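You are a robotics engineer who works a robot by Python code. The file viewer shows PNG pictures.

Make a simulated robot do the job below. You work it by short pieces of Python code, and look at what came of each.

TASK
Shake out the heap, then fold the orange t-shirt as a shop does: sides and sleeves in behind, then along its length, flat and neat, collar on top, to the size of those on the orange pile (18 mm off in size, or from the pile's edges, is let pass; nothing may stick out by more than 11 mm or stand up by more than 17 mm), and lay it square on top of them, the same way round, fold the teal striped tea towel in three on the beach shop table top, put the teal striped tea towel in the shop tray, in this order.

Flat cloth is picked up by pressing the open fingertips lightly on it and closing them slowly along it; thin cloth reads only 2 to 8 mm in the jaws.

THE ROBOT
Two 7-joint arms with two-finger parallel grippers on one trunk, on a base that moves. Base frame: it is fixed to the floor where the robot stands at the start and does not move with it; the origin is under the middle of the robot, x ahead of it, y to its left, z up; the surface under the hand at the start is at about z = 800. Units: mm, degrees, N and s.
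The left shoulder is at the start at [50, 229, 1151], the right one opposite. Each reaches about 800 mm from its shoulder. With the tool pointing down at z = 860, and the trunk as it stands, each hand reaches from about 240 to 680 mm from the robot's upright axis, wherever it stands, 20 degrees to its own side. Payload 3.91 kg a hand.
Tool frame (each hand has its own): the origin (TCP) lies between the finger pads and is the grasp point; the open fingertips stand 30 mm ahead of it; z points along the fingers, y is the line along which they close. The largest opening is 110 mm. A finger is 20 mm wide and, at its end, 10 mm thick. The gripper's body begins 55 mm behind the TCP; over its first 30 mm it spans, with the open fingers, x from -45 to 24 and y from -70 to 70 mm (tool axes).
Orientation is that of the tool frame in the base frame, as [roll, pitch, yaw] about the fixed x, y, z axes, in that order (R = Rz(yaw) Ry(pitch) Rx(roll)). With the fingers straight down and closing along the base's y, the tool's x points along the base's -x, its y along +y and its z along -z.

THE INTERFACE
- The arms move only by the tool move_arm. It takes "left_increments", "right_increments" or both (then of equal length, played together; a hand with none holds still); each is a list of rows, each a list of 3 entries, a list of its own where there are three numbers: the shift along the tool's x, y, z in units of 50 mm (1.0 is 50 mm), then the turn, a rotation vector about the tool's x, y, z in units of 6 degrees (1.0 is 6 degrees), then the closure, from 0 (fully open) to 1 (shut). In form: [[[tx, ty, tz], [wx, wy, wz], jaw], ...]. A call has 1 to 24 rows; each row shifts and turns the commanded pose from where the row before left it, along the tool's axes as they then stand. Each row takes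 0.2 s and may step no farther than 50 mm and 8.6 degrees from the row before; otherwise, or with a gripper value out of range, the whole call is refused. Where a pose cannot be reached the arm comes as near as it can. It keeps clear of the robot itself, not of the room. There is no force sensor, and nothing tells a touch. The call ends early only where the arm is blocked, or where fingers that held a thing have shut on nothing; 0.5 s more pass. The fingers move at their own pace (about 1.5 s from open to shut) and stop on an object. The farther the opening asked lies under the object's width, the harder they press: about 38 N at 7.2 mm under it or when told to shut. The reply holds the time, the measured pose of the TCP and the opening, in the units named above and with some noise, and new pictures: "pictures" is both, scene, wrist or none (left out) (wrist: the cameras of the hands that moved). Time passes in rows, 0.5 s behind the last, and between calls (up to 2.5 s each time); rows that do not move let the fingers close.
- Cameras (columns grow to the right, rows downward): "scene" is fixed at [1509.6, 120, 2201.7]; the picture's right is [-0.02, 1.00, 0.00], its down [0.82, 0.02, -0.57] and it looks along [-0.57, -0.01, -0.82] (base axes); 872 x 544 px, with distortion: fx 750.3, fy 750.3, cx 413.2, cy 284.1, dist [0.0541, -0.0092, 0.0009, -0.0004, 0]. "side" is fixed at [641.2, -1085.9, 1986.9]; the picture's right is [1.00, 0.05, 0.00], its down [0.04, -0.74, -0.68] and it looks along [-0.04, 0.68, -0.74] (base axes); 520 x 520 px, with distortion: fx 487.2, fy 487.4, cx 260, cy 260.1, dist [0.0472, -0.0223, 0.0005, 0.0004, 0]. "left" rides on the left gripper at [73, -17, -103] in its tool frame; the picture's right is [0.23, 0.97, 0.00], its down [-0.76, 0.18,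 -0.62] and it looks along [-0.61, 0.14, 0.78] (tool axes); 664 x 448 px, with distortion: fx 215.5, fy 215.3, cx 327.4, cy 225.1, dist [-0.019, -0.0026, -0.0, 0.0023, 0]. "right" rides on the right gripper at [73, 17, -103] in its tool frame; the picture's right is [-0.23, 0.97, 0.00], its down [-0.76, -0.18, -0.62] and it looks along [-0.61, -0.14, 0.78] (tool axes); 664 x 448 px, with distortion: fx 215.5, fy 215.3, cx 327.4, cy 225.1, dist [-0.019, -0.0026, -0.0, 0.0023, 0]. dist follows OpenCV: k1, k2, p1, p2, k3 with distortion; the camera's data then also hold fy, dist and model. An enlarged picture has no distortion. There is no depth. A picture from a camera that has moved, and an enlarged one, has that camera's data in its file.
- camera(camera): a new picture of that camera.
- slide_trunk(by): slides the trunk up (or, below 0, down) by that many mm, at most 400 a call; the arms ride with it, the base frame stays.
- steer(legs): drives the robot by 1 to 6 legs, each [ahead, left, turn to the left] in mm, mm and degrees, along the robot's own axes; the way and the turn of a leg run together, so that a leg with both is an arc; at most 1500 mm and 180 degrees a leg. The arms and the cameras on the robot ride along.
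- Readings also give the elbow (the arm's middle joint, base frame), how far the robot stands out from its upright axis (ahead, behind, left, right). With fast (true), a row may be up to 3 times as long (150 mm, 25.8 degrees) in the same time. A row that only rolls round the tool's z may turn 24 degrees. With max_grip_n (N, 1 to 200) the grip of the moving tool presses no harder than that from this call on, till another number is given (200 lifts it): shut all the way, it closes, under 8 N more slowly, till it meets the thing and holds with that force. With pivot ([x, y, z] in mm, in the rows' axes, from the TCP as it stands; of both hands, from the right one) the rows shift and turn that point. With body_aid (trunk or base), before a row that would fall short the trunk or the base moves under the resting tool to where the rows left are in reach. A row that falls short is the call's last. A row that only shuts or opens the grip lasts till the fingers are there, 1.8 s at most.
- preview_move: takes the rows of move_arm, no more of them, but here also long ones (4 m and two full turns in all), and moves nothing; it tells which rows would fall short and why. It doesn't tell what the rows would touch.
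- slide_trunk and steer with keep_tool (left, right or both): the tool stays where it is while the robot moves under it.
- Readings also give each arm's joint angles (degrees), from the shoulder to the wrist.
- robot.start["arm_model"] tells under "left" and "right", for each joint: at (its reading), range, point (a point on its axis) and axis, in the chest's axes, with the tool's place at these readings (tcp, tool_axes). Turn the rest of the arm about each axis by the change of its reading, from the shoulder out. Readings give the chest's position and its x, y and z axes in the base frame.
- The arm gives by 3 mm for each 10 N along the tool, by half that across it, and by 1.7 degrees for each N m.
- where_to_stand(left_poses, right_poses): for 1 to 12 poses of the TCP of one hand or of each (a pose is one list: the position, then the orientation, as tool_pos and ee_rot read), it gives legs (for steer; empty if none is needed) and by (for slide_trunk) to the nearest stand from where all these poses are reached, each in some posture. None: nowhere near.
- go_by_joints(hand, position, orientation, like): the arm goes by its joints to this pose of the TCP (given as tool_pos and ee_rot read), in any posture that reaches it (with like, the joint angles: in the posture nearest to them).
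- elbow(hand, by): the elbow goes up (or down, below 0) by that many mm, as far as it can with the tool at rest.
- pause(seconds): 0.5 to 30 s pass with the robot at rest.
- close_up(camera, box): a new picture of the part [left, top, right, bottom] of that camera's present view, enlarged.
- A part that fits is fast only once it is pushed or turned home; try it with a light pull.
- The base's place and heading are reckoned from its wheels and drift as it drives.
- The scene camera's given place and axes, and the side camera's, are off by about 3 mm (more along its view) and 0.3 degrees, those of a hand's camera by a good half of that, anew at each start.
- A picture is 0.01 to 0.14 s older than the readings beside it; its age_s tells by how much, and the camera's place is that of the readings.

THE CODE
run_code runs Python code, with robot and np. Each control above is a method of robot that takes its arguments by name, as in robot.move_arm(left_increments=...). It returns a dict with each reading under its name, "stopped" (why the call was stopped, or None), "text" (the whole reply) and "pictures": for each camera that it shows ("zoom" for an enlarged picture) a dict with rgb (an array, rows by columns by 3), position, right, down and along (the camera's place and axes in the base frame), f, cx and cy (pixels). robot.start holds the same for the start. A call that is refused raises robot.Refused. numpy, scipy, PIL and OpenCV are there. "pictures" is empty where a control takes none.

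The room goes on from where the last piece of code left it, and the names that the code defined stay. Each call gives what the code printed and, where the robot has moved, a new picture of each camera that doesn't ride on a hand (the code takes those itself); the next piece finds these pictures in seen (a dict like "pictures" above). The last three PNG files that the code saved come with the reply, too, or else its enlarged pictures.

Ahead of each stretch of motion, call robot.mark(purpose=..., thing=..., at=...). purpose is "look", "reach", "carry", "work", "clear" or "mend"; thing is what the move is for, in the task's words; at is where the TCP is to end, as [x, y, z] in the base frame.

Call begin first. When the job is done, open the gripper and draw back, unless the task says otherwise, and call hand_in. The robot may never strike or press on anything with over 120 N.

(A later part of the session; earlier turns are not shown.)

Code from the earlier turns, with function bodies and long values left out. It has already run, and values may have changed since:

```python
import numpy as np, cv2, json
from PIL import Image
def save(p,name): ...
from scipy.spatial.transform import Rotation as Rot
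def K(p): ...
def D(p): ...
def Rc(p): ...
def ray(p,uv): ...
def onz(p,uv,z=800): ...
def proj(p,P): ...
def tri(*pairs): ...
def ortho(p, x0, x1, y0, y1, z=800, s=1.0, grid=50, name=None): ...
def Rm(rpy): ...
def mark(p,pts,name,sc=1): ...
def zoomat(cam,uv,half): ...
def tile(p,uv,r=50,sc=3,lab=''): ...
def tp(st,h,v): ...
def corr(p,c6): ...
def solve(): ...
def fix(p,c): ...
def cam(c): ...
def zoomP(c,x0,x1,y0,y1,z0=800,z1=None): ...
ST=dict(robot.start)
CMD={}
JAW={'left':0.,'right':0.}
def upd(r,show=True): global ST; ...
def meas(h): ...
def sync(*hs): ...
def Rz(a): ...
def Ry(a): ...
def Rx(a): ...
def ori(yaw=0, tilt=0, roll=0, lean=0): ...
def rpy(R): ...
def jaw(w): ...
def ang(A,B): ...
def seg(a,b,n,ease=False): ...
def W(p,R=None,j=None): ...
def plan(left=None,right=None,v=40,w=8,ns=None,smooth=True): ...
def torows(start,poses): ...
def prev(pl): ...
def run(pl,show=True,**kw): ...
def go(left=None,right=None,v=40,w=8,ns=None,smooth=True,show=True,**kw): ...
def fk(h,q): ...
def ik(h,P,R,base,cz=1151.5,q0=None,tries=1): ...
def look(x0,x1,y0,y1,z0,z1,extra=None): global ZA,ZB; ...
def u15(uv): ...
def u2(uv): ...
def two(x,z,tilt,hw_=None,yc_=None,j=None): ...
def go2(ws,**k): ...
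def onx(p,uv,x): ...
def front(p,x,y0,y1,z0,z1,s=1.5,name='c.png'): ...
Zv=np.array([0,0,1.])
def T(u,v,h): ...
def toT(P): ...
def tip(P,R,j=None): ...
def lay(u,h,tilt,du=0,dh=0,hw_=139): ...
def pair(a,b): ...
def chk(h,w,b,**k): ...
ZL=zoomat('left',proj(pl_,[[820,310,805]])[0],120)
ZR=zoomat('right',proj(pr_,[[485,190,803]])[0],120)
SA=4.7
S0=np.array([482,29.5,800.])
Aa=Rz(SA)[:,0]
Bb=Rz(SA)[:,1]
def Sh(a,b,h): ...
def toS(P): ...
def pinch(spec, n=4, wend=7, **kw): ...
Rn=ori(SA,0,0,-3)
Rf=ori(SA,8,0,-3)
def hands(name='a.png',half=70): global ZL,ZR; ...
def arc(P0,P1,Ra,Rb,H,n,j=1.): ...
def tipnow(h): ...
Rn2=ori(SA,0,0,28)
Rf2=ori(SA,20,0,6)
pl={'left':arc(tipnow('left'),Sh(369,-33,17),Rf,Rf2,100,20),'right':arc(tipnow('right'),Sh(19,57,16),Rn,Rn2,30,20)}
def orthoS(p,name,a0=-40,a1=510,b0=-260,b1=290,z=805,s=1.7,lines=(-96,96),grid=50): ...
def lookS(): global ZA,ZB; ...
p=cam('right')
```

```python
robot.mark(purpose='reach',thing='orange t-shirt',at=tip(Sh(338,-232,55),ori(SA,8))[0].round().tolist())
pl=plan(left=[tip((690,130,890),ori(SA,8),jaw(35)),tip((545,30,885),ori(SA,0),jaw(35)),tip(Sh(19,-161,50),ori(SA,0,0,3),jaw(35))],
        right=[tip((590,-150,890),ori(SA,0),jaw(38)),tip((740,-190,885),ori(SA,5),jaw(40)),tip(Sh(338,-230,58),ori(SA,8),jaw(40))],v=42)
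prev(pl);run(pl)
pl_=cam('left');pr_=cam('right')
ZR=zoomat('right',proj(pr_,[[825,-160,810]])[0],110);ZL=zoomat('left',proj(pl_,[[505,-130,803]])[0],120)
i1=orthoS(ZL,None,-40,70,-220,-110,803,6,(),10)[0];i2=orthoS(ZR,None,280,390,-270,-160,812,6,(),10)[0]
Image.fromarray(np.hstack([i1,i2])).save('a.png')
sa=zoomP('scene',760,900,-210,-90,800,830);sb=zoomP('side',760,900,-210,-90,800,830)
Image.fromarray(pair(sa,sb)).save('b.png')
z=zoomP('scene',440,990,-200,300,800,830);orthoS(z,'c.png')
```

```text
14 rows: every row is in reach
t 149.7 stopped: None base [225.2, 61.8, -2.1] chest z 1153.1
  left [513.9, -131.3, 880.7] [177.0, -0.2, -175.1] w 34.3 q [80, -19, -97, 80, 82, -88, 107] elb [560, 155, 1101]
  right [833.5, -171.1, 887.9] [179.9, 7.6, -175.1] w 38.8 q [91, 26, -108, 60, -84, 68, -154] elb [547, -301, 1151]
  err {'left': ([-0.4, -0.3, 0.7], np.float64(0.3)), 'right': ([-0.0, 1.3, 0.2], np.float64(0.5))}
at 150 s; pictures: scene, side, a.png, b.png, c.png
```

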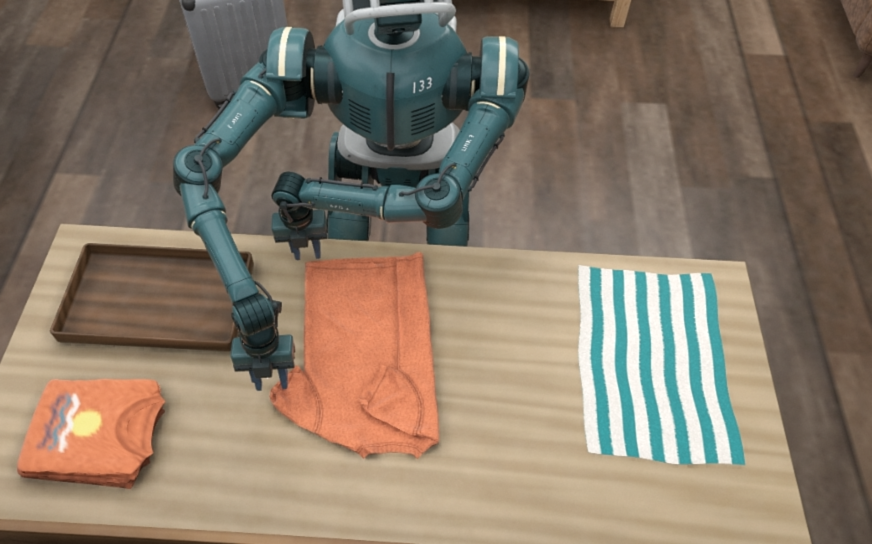

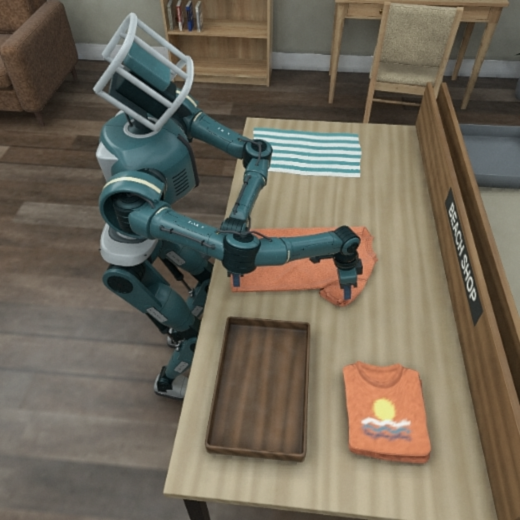

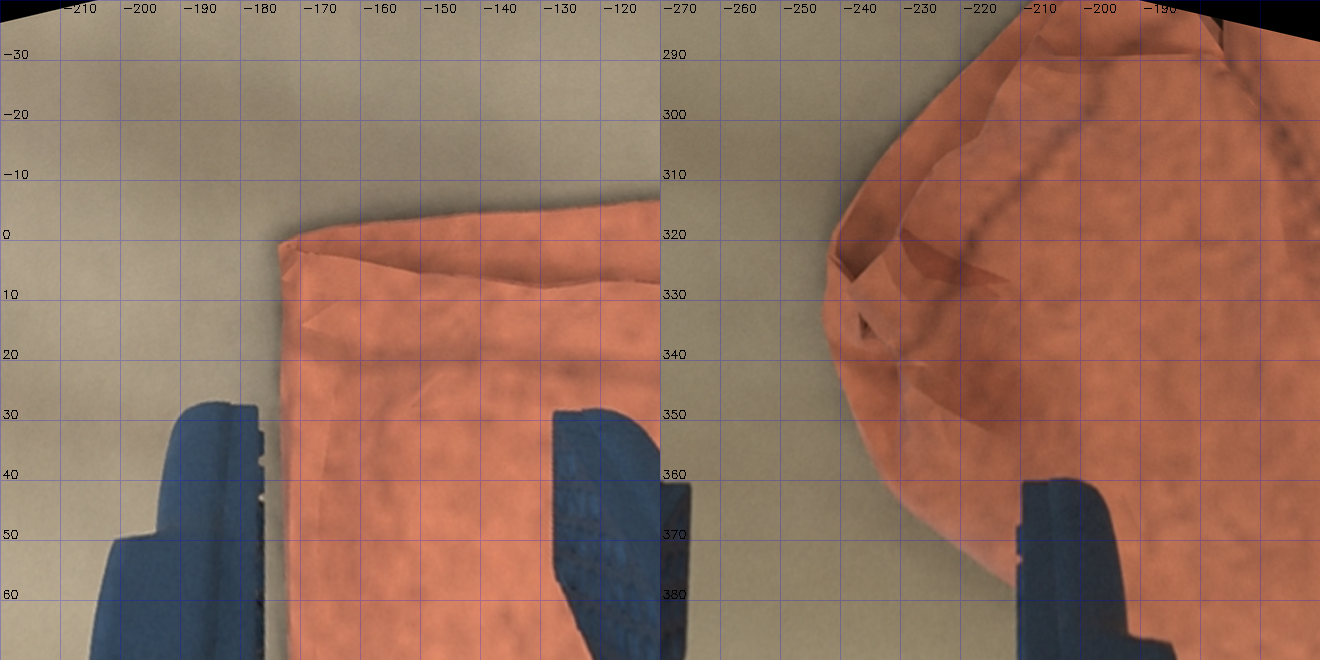

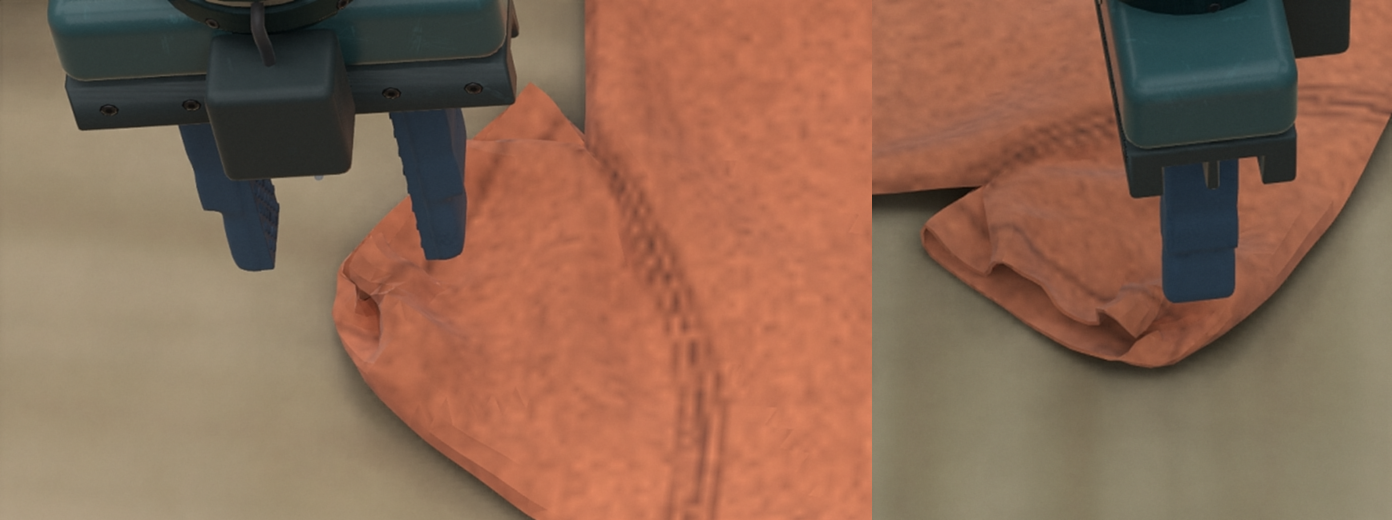

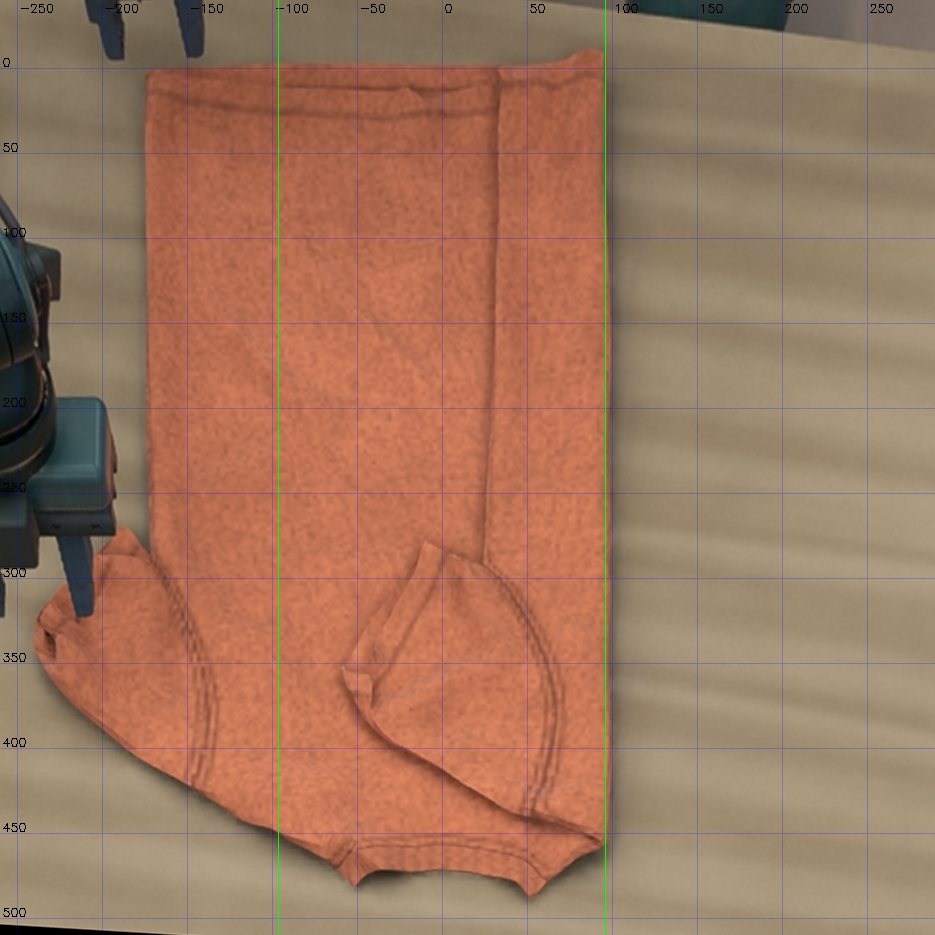

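```python
Rn=ori(SA,0,0,3);Rf=ori(SA,8,0,3)
robot.mark(purpose='reach',thing='orange t-shirt',at=tip(Sh(337,-233,1),Rf)[0].round().tolist())
go(right=[tip(Sh(337,-233,22),Rf,jaw(38)),tip(Sh(337,-233,1.2),Rf)],left=[tip(Sh(19,-163.5,16),Rn,jaw(35)),tip(Sh(19,-163.5,2.3),Rn)],v=[18,8])
pinch({'left':1,'right':1},max_grip_n=15)
hands('c.png')
print(toS(tipnow('left')),toS(tipnow('right')))
Rn2=ori(SA,0,0,-28);Rf2=ori(SA,20,0,-6)
pl={'right':arc(tipnow('right'),Sh(353,29,25),Rf,Rf2,92,20),'left':arc(tipnow('left'),Sh(17,-56,18),Rn,Rn2,30,20)}
prev(pl)
```

```text
t 151.2 stopped: None base [225.2, 61.8, -2.1] chest z 1154.1
  left [514.7, -134.1, 833.1] [177.2, -0.2, -175.1] w 34.3 q [76, -20, -102, 76, 80, -83, 106] elb [552, 150, 1079]
  right [833.4, -176.4, 832.0] [176.9, 8.1, -175.5] w 38.8 q [85, 25, -109, 55, -81, 61, -158] elb [547, -298, 1121]
  err {'left': ([0.2, -0.6, 0.8], np.float64(0.3)), 'right': ([0.5, 0.6, 1.1], np.float64(0.2))}
t 152.9 stopped: None base [225.2, 61.8, -2.1] chest z 1154.1
  left [513.4, -119.5, 834.0] [177.0, -0.1, -175.3] w 5.8 q [76, -18, -102, 80, 79, -83, 107] elb [558, 163, 1080]
  right [831.9, -159.9, 832.2] [176.8, 8.2, -175.5] w 10.9 q [85, 24, -110, 56, -82, 61, -156] elb [549, -292, 1122]
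  err {'left': ([0.1, 0.0, 1.7], np.float64(0.1)), 'right': ([0.4, 1.7, 1.3], np.float64(0.3))}
[  19.  -149.5    2.3] [ 336.9 -217.5    1.2]
20 rows: every row is in reach
at 153 s; pictures: scene, side, c.png
```

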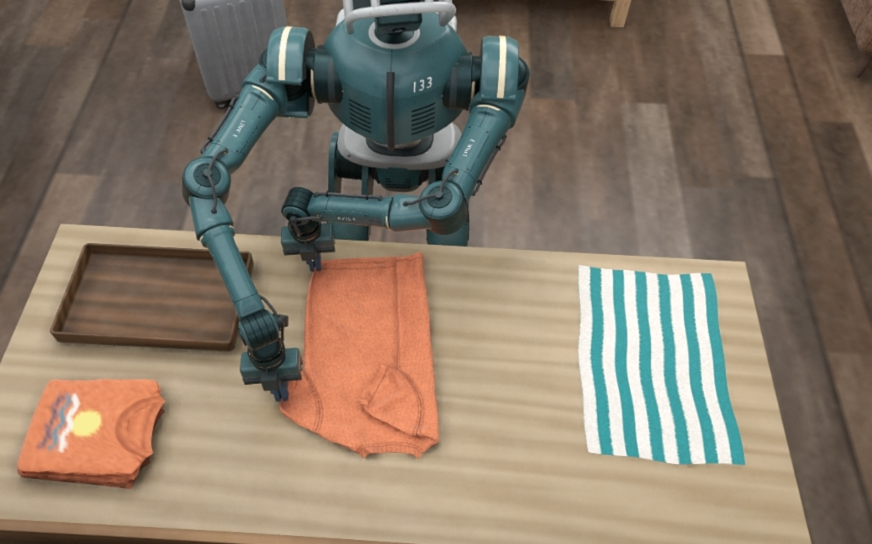

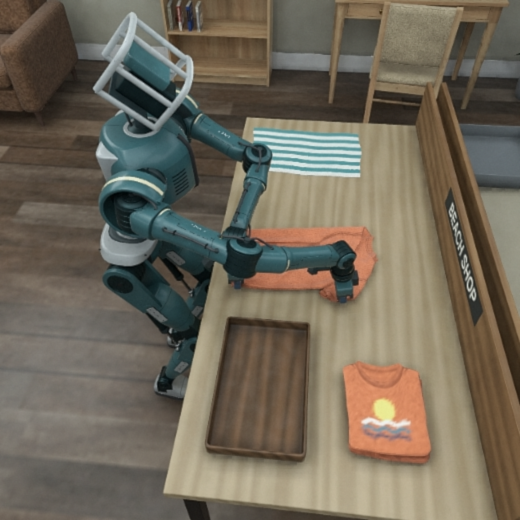

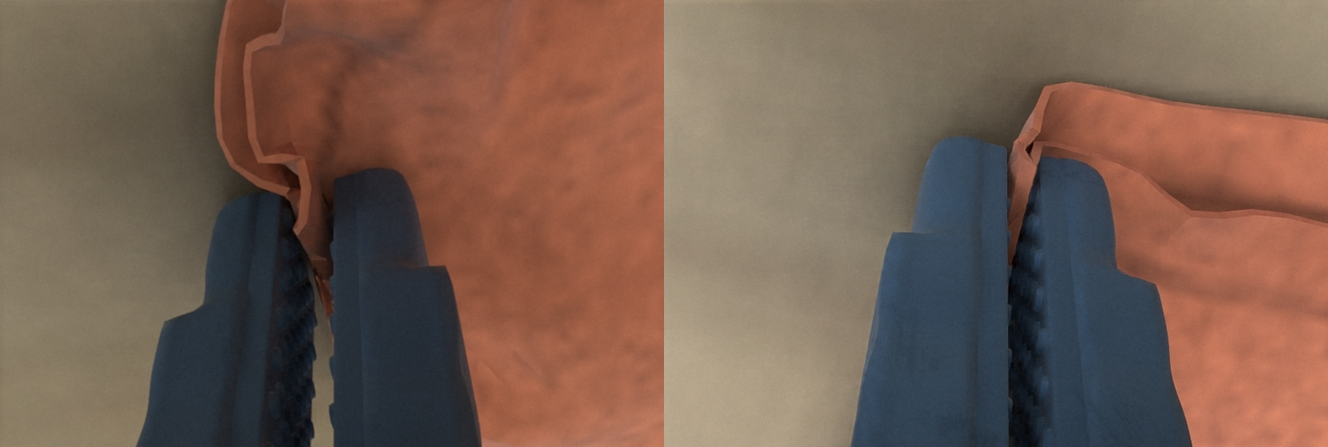

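```python
robot.mark(purpose='work',thing='orange t-shirt',at=pl['right'][-1][0].round().tolist())
run(pl)
lookS()
PLc=cam('left');PRc=cam('right')
Image.fromarray(cv2.resize(np.hstack([PRc['rgb'][:300],PLc['rgb'][:300]]),None,fx=1.2,fy=1.2,interpolation=cv2.INTER_CUBIC)).save('c.png')
```

```text
t 157.7 stopped: None base [225.2, 61.8, -2.1] chest z 1152.7
  left [502.5, -11.6, 845.2] [-152.3, -0.2, -175.2] w 3.1 q [72, 20, -103, 122, 53, -58, 116] elb [568, 366, 1055]
  right [820.8, 90.5, 852.5] [-174.2, 20.2, -175.1] w 3.7 q [86, -10, -114, 48, -97, 63, -122] elb [569, -112, 1126]
  err {'right': ([-0.2, 0.9, -0.5], np.float64(0.4)), 'left': ([0.1, -0.7, 0.7], np.float64(0.4))}
at 158 s; pictures: scene, side, a.png, b.png, c.png
```

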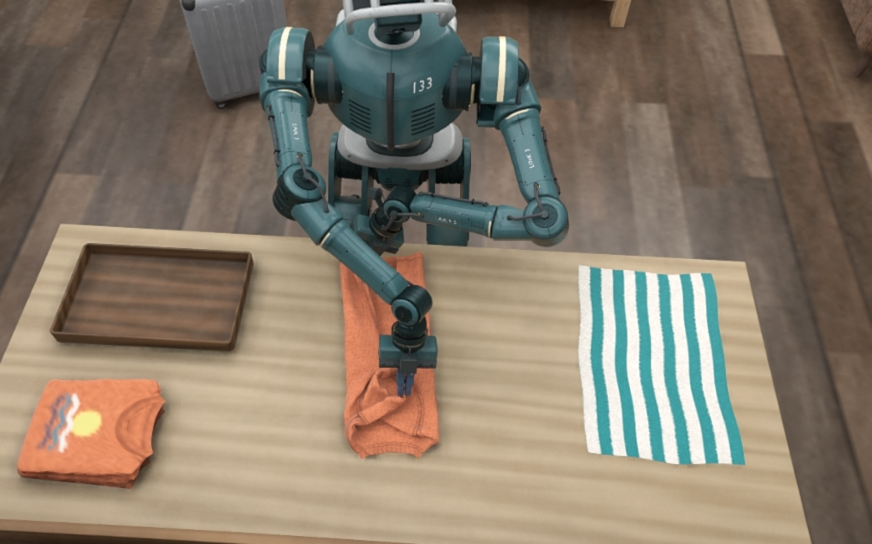

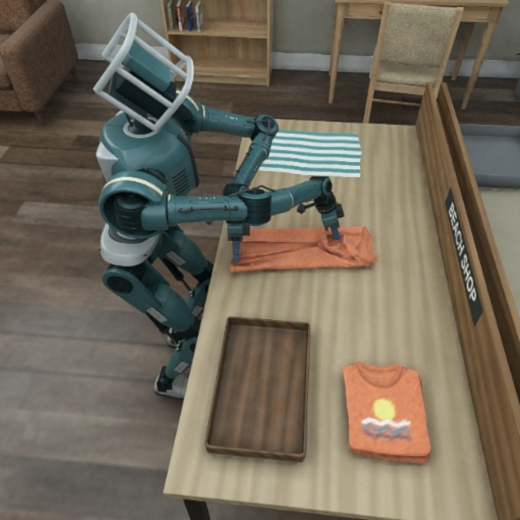

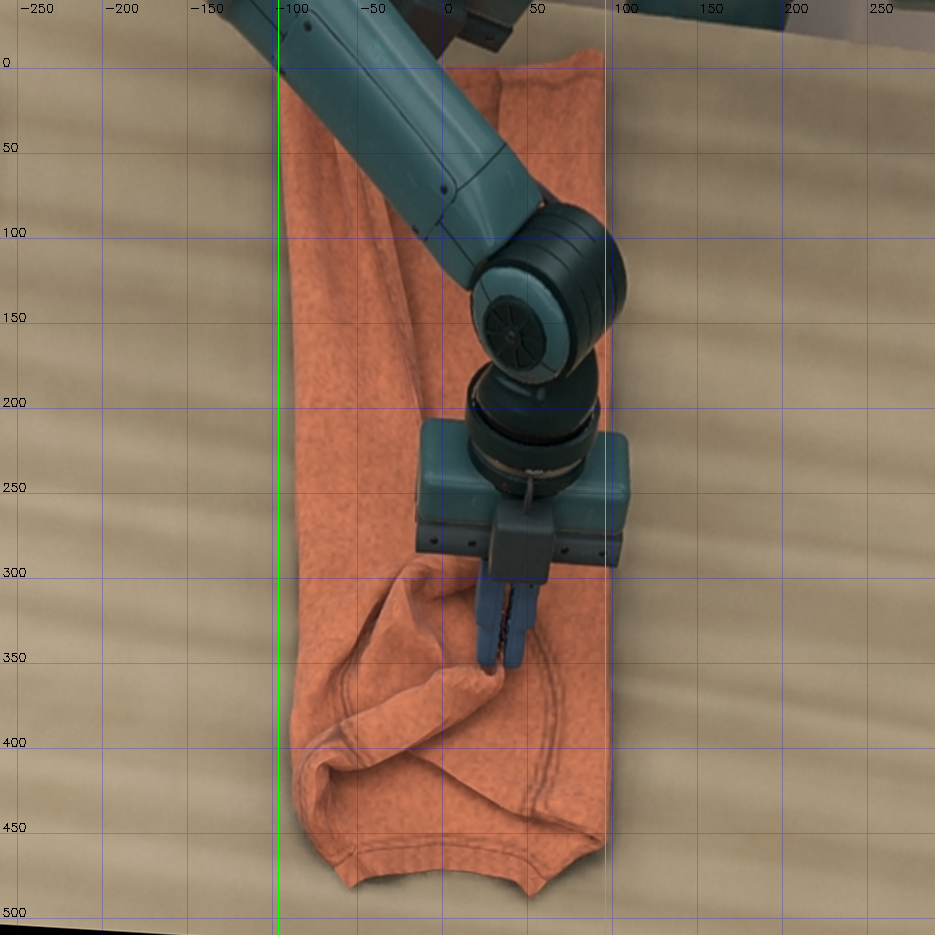

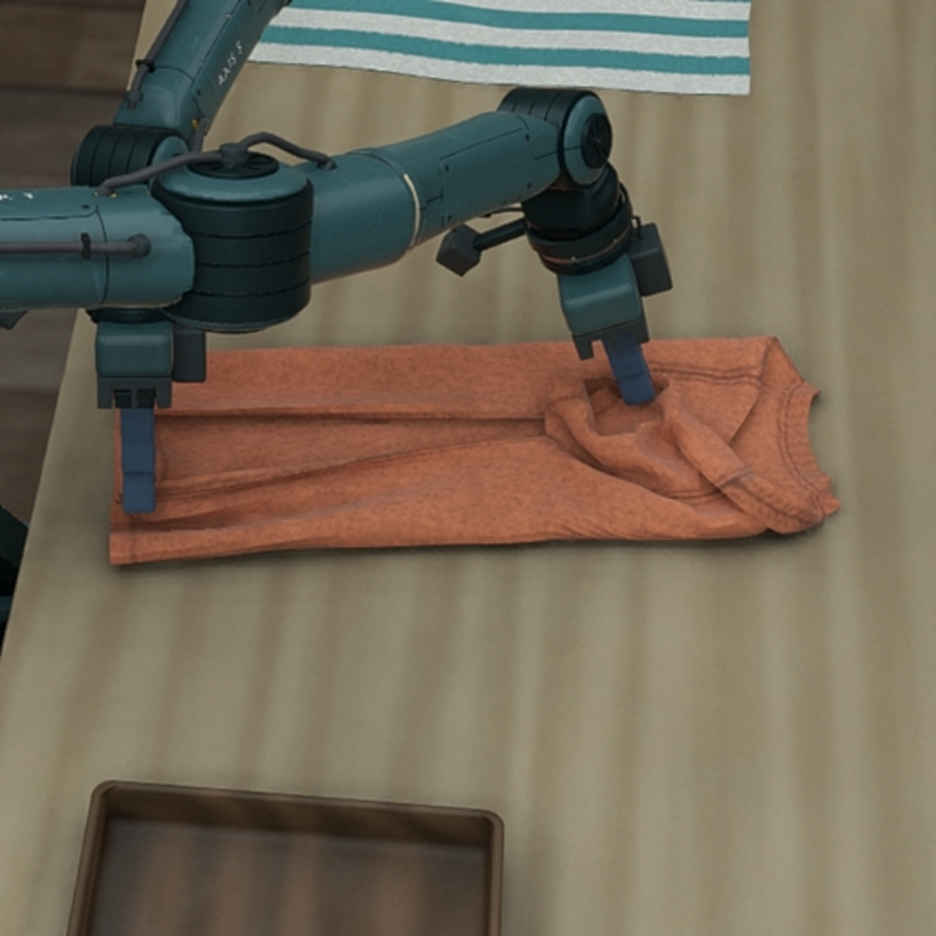

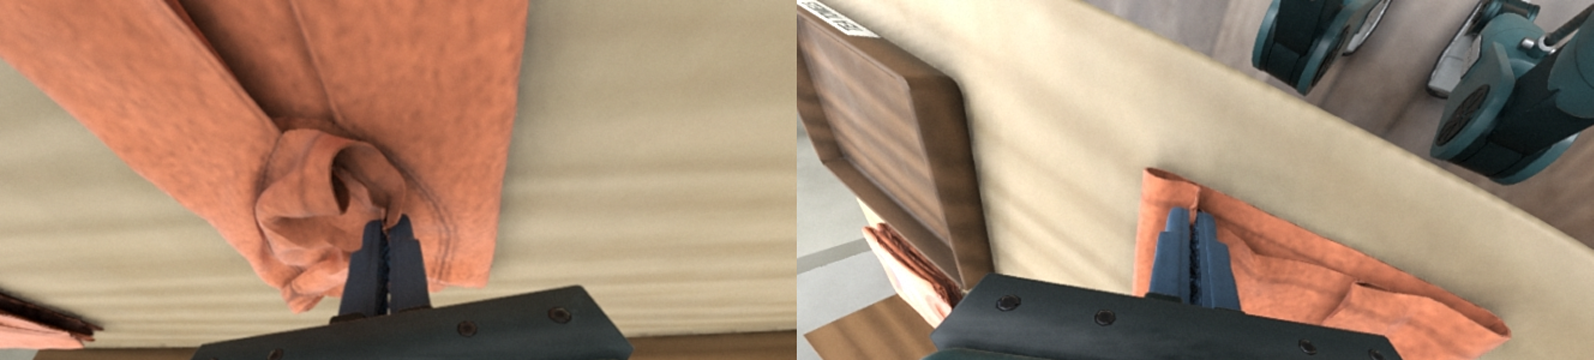

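```python
sa=zoomP('scene',760,980,-50,170,800,830);sb=zoomP('side',760,980,-50,170,800,830)
Image.fromarray(cv2.resize(sa['rgb'],None,fx=1.5,fy=1.5,interpolation=cv2.INTER_CUBIC)).save('a.png');Image.fromarray(cv2.resize(sb['rgb'],None,fx=1.8,fy=1.8,interpolation=cv2.INTER_CUBIC)).save('b.png')
ZR=zoomat('right',(280,170),130);Image.fromarray(cv2.resize(ZR['rgb'],None,fx=2,fy=2,interpolation=cv2.INTER_CUBIC)).save('c.png')
```

```text
at 158 s; pictures: a.png, b.png, c.png
```

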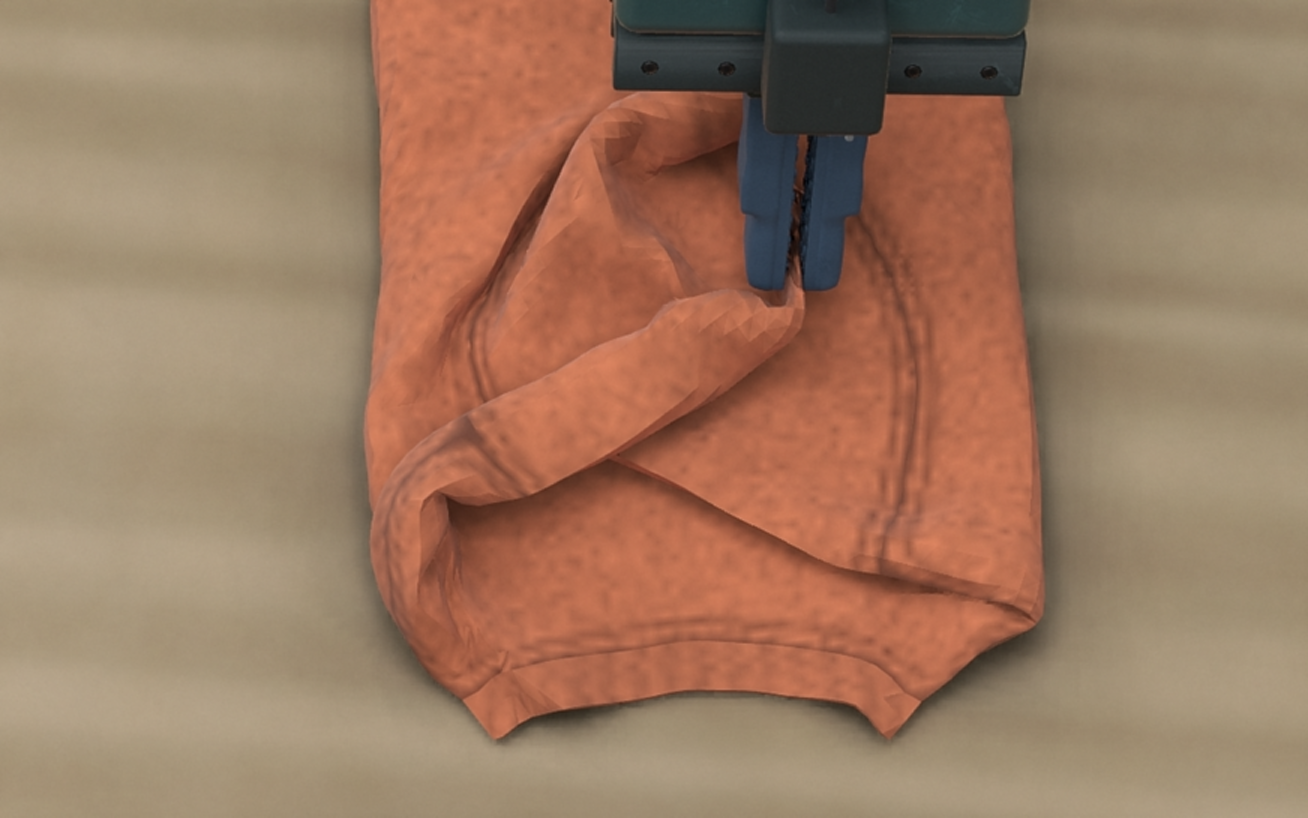

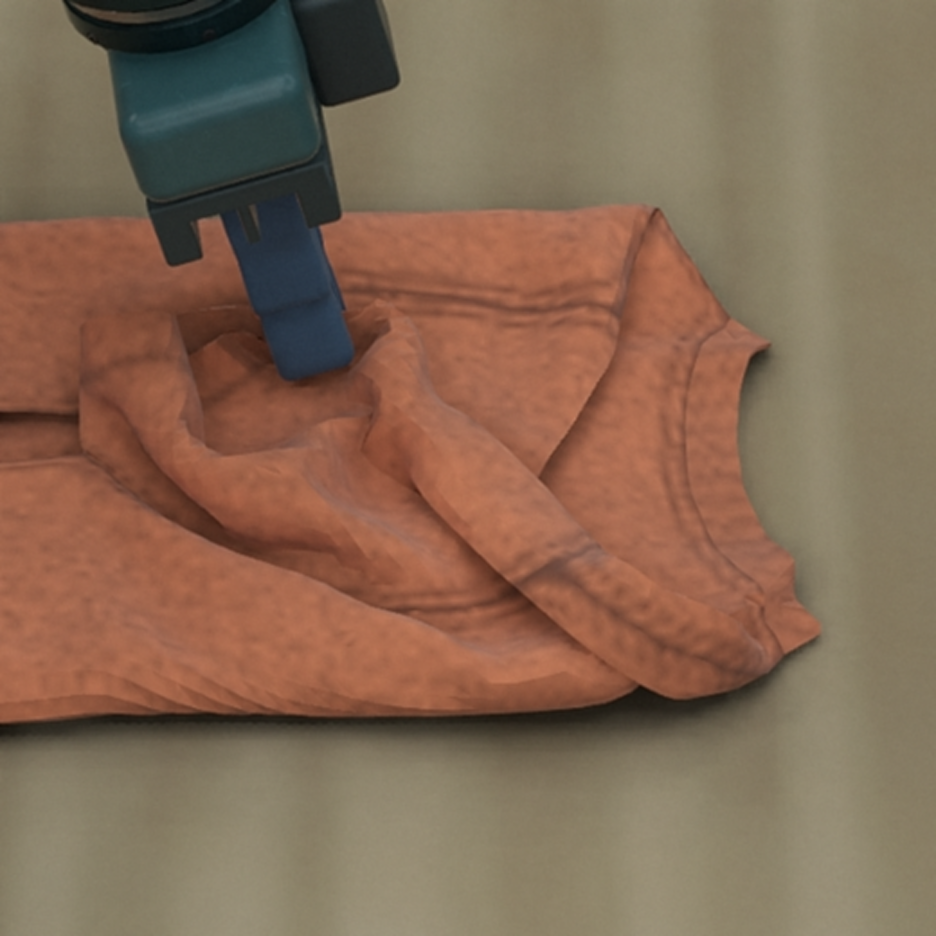

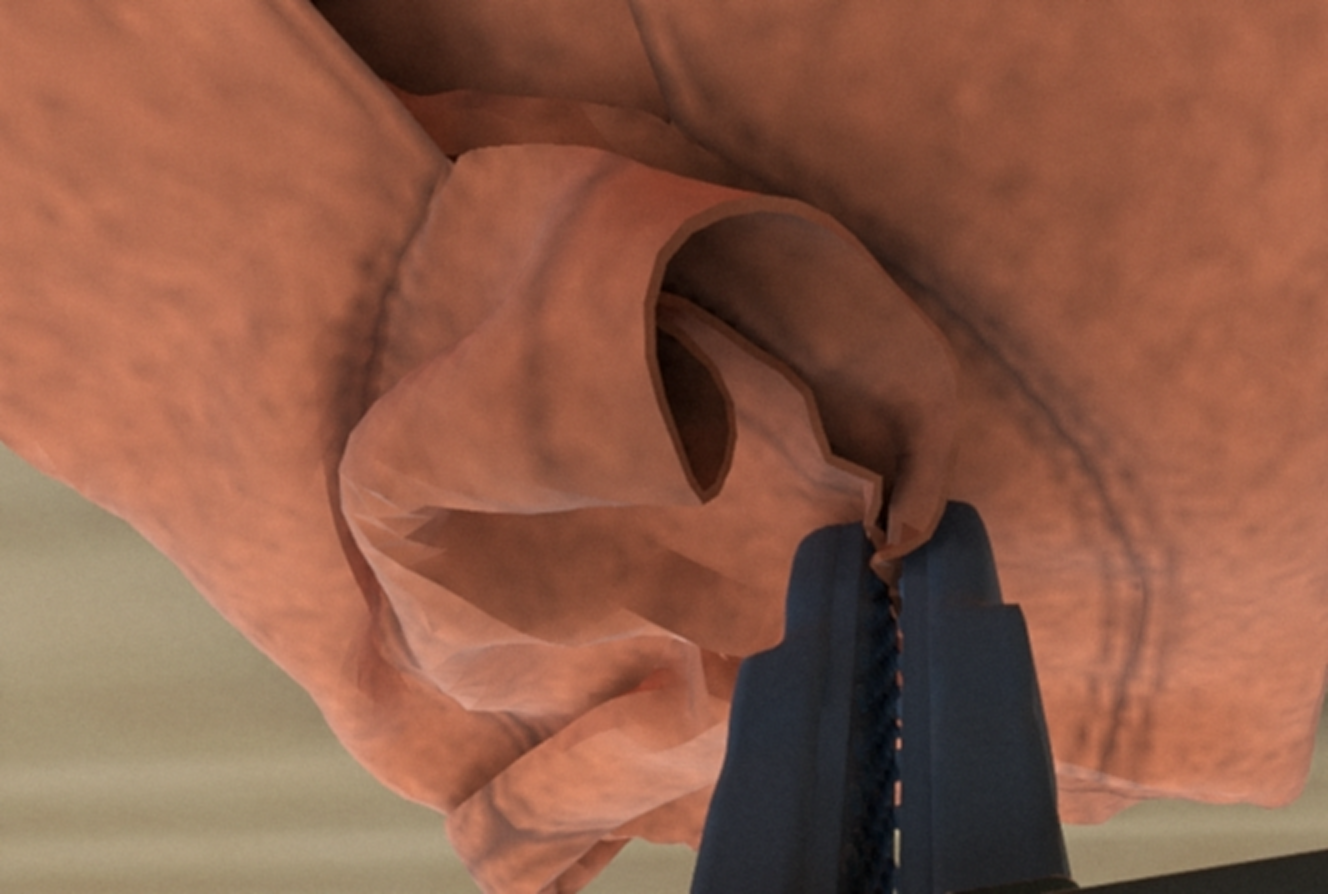

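```python
robot.mark(purpose='work',thing='orange t-shirt',at=tip(Sh(352,7,18),Rf2)[0].round().tolist())
Rf3=ori(SA,16,0,-16)
go(right=[tip(Sh(356,8,40),Rf2),tip(Sh(358,-12,45),Rf2),tip(Sh(354,7,20),Rf3)],v=10)
lookS()
sa=zoomP('scene',760,980,-50,170,800,830)
Image.fromarray(cv2.resize(sa['rgb'],None,fx=1.5,fy=1.5,interpolation=cv2.INTER_CUBIC)).save('c.png')
```

```text
t 160.2 stopped: None base [225.2, 61.8, -2.1] chest z 1153.7
  left [502.5, -11.3, 845.1] [-151.8, -0.3, -175.2] w 3.1 q [71, 21, -103, 122, 53, -58, 116] elb [567, 367, 1054]
  right [825.3, 74.0, 847.4] [-163.8, 16.0, -175.3] w 3.7 q [83, -18, -118, 31, -94, 72, -130] elb [555, -67, 1111]
  err {'right': ([-0.3, 0.9, -0.3], np.float64(0.2))}
at 160 s; pictures: scene, side, a.png, b.png, c.png
```

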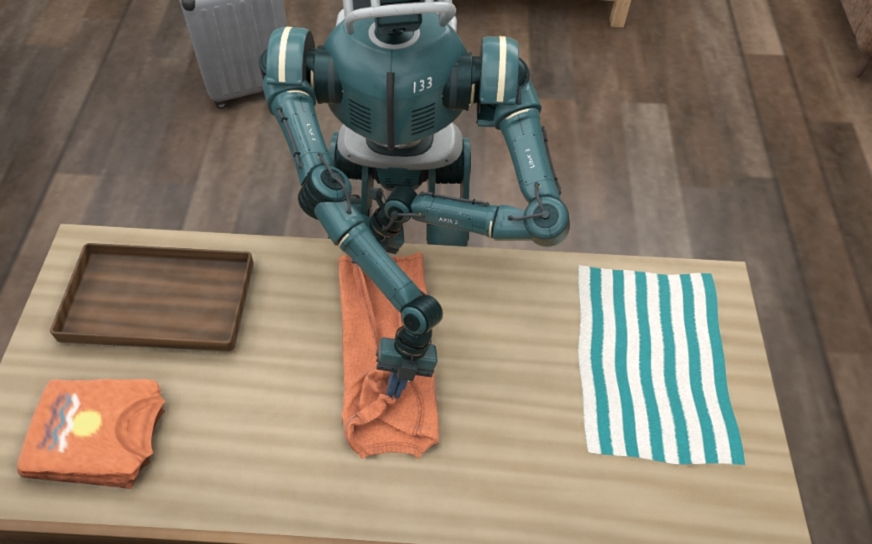

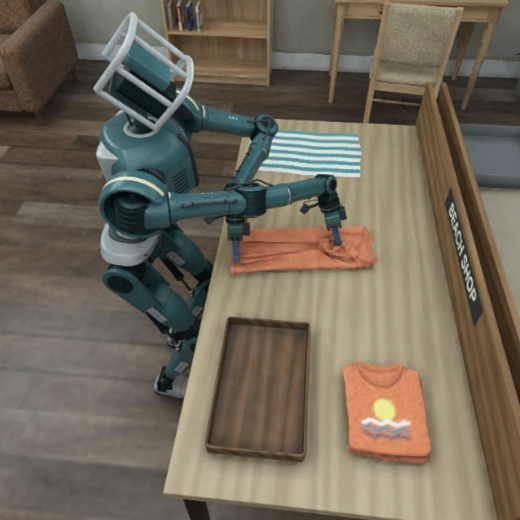

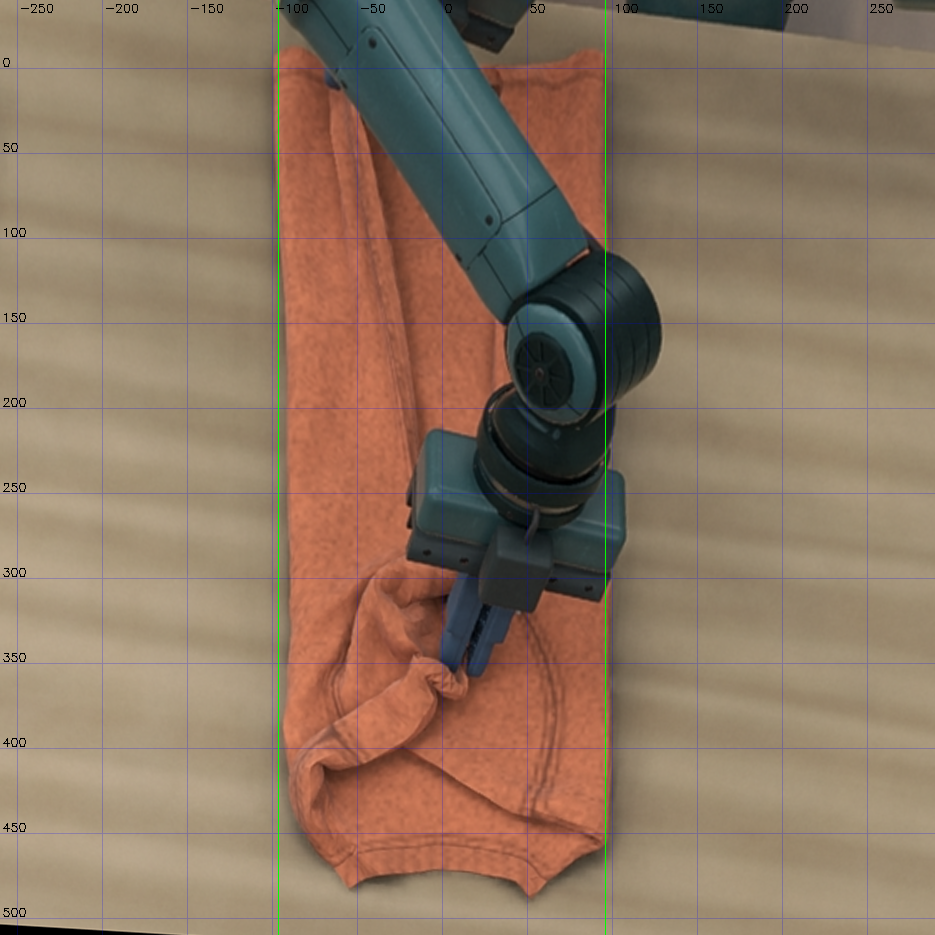

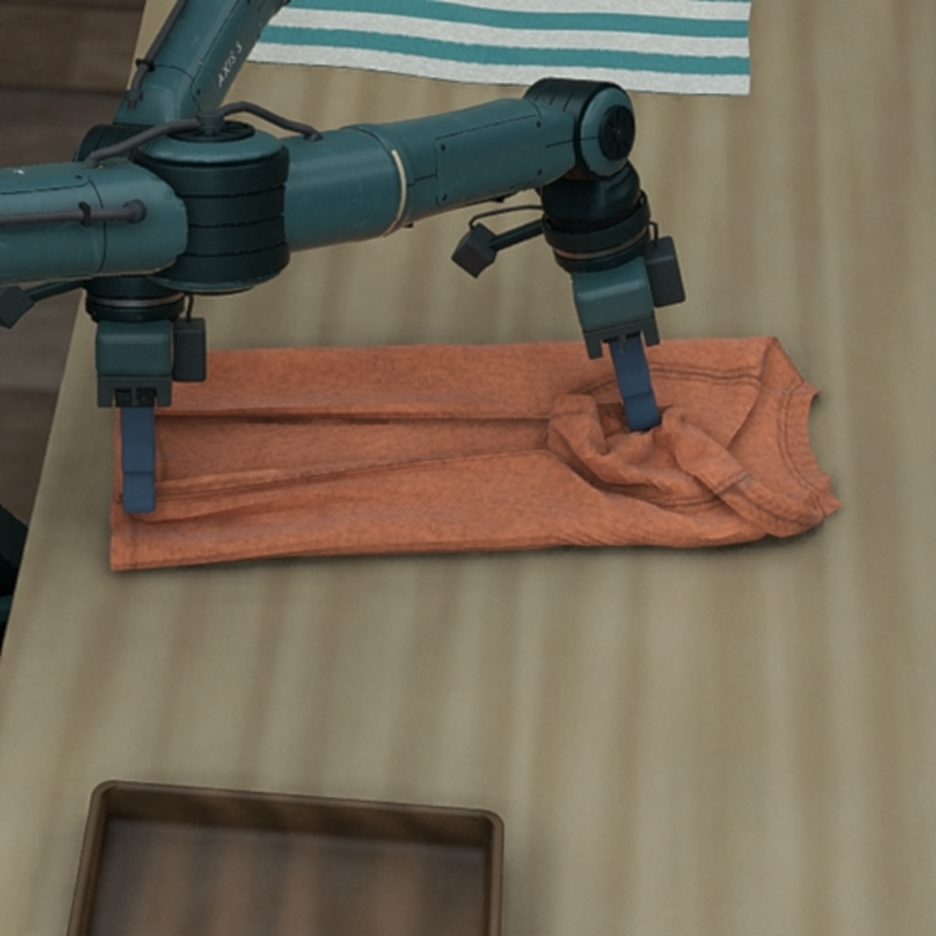

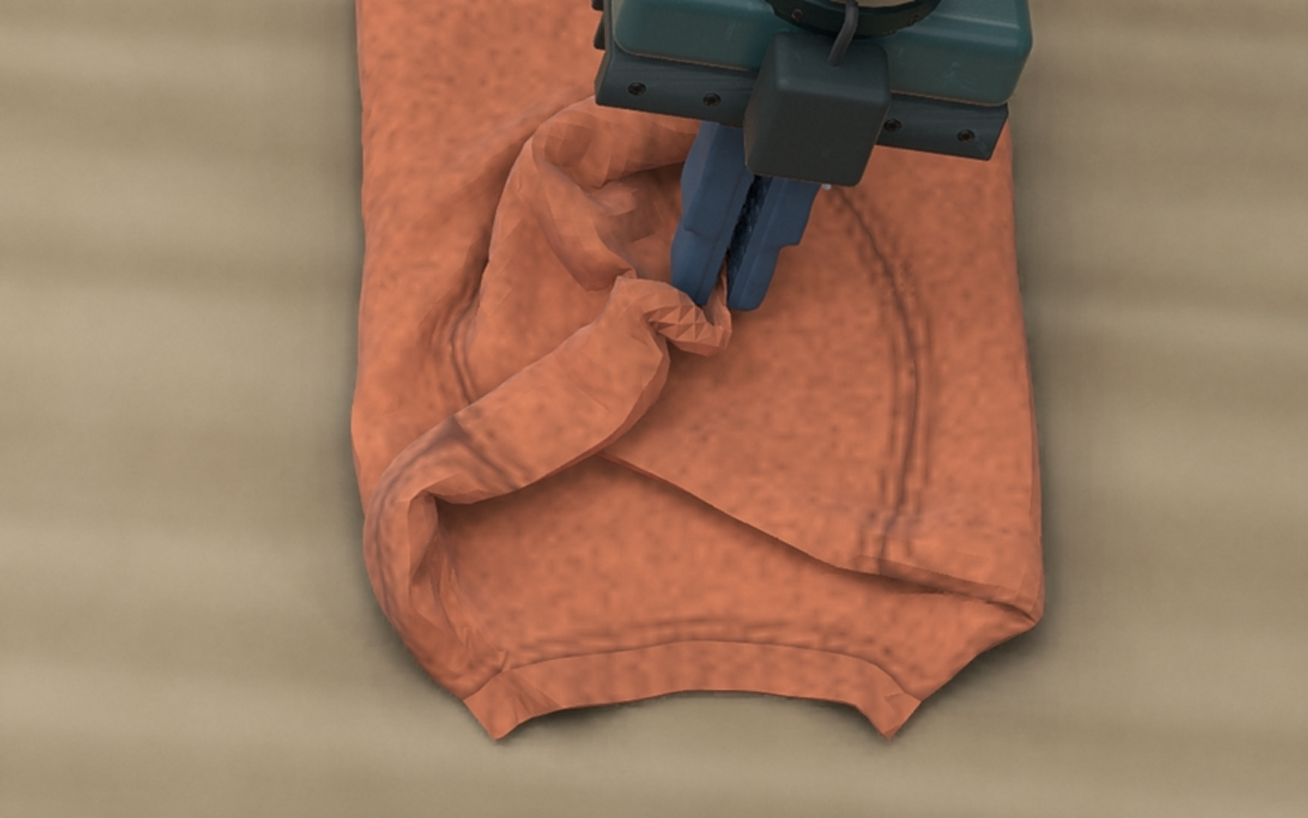

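```python
go(right=[tip(Sh(356,20,20),Rf3)],left=[tip(Sh(17,-54,16.5),Rn2)],v=10,show=False)
robot.mark(purpose='clear',thing='orange t-shirt',at=[800,60,910])
go(right=[W(None,None,jaw(24))],left=[W(None,None,jaw(16))],ns=[1],show=False)
go(right=[tip(Sh(356,34,28),Rf3,jaw(30)),tip(Sh(352,30,60),ori(SA,22,0,-4),jaw(36)),tip(Sh(345,-35,95),ori(SA,24,-20,0),jaw(40))],left=[tip(Sh(17,-41,28),Rn2,jaw(24)),tip(Sh(20,0,65),ori(SA,0,0,-15),jaw(30)),tip(Sh(40,110,90),ori(SA,0,0,0),jaw(36))],v=[10,25,35])
lookS()
sa=zoomP('scene',760,980,-50,170,800,830);sb=zoomP('side',760,980,-50,170,800,830)
Image.fromarray(pair(sa,sb)).save('b.png')
p=cam('right');ZR=zoomat('right',proj(p,Sh(350,-20,15))[0],150);Image.fromarray(cv2.resize(ZR['rgb'],None,fx=2,fy=2,interpolation=cv2.INTER_CUBIC)).save('c.png')
```

```text
t 164.7 stopped: None base [225.2, 61.8, -2.1] chest z 1153.8
  left [513.5, 142.0, 920.5] [180.0, -0.1, -175.3] w 37.1 q [90, 35, -100, 134, 83, -82, 107] elb [556, 437, 1152]
  right [816.9, 22.3, 922.6] [171.2, 22.3, 162.9] w 39.8 q [77, 12, -81, 73, -123, 78, -105] elb [564, -227, 1089]
  err {'left': ([0.6, -0.4, 0.5], np.float64(0.1)), 'right': ([0.4, 0.4, 0.2], np.float64(0.2))}
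at 165 s; pictures: scene, side, a.png, b.png, c.png
```

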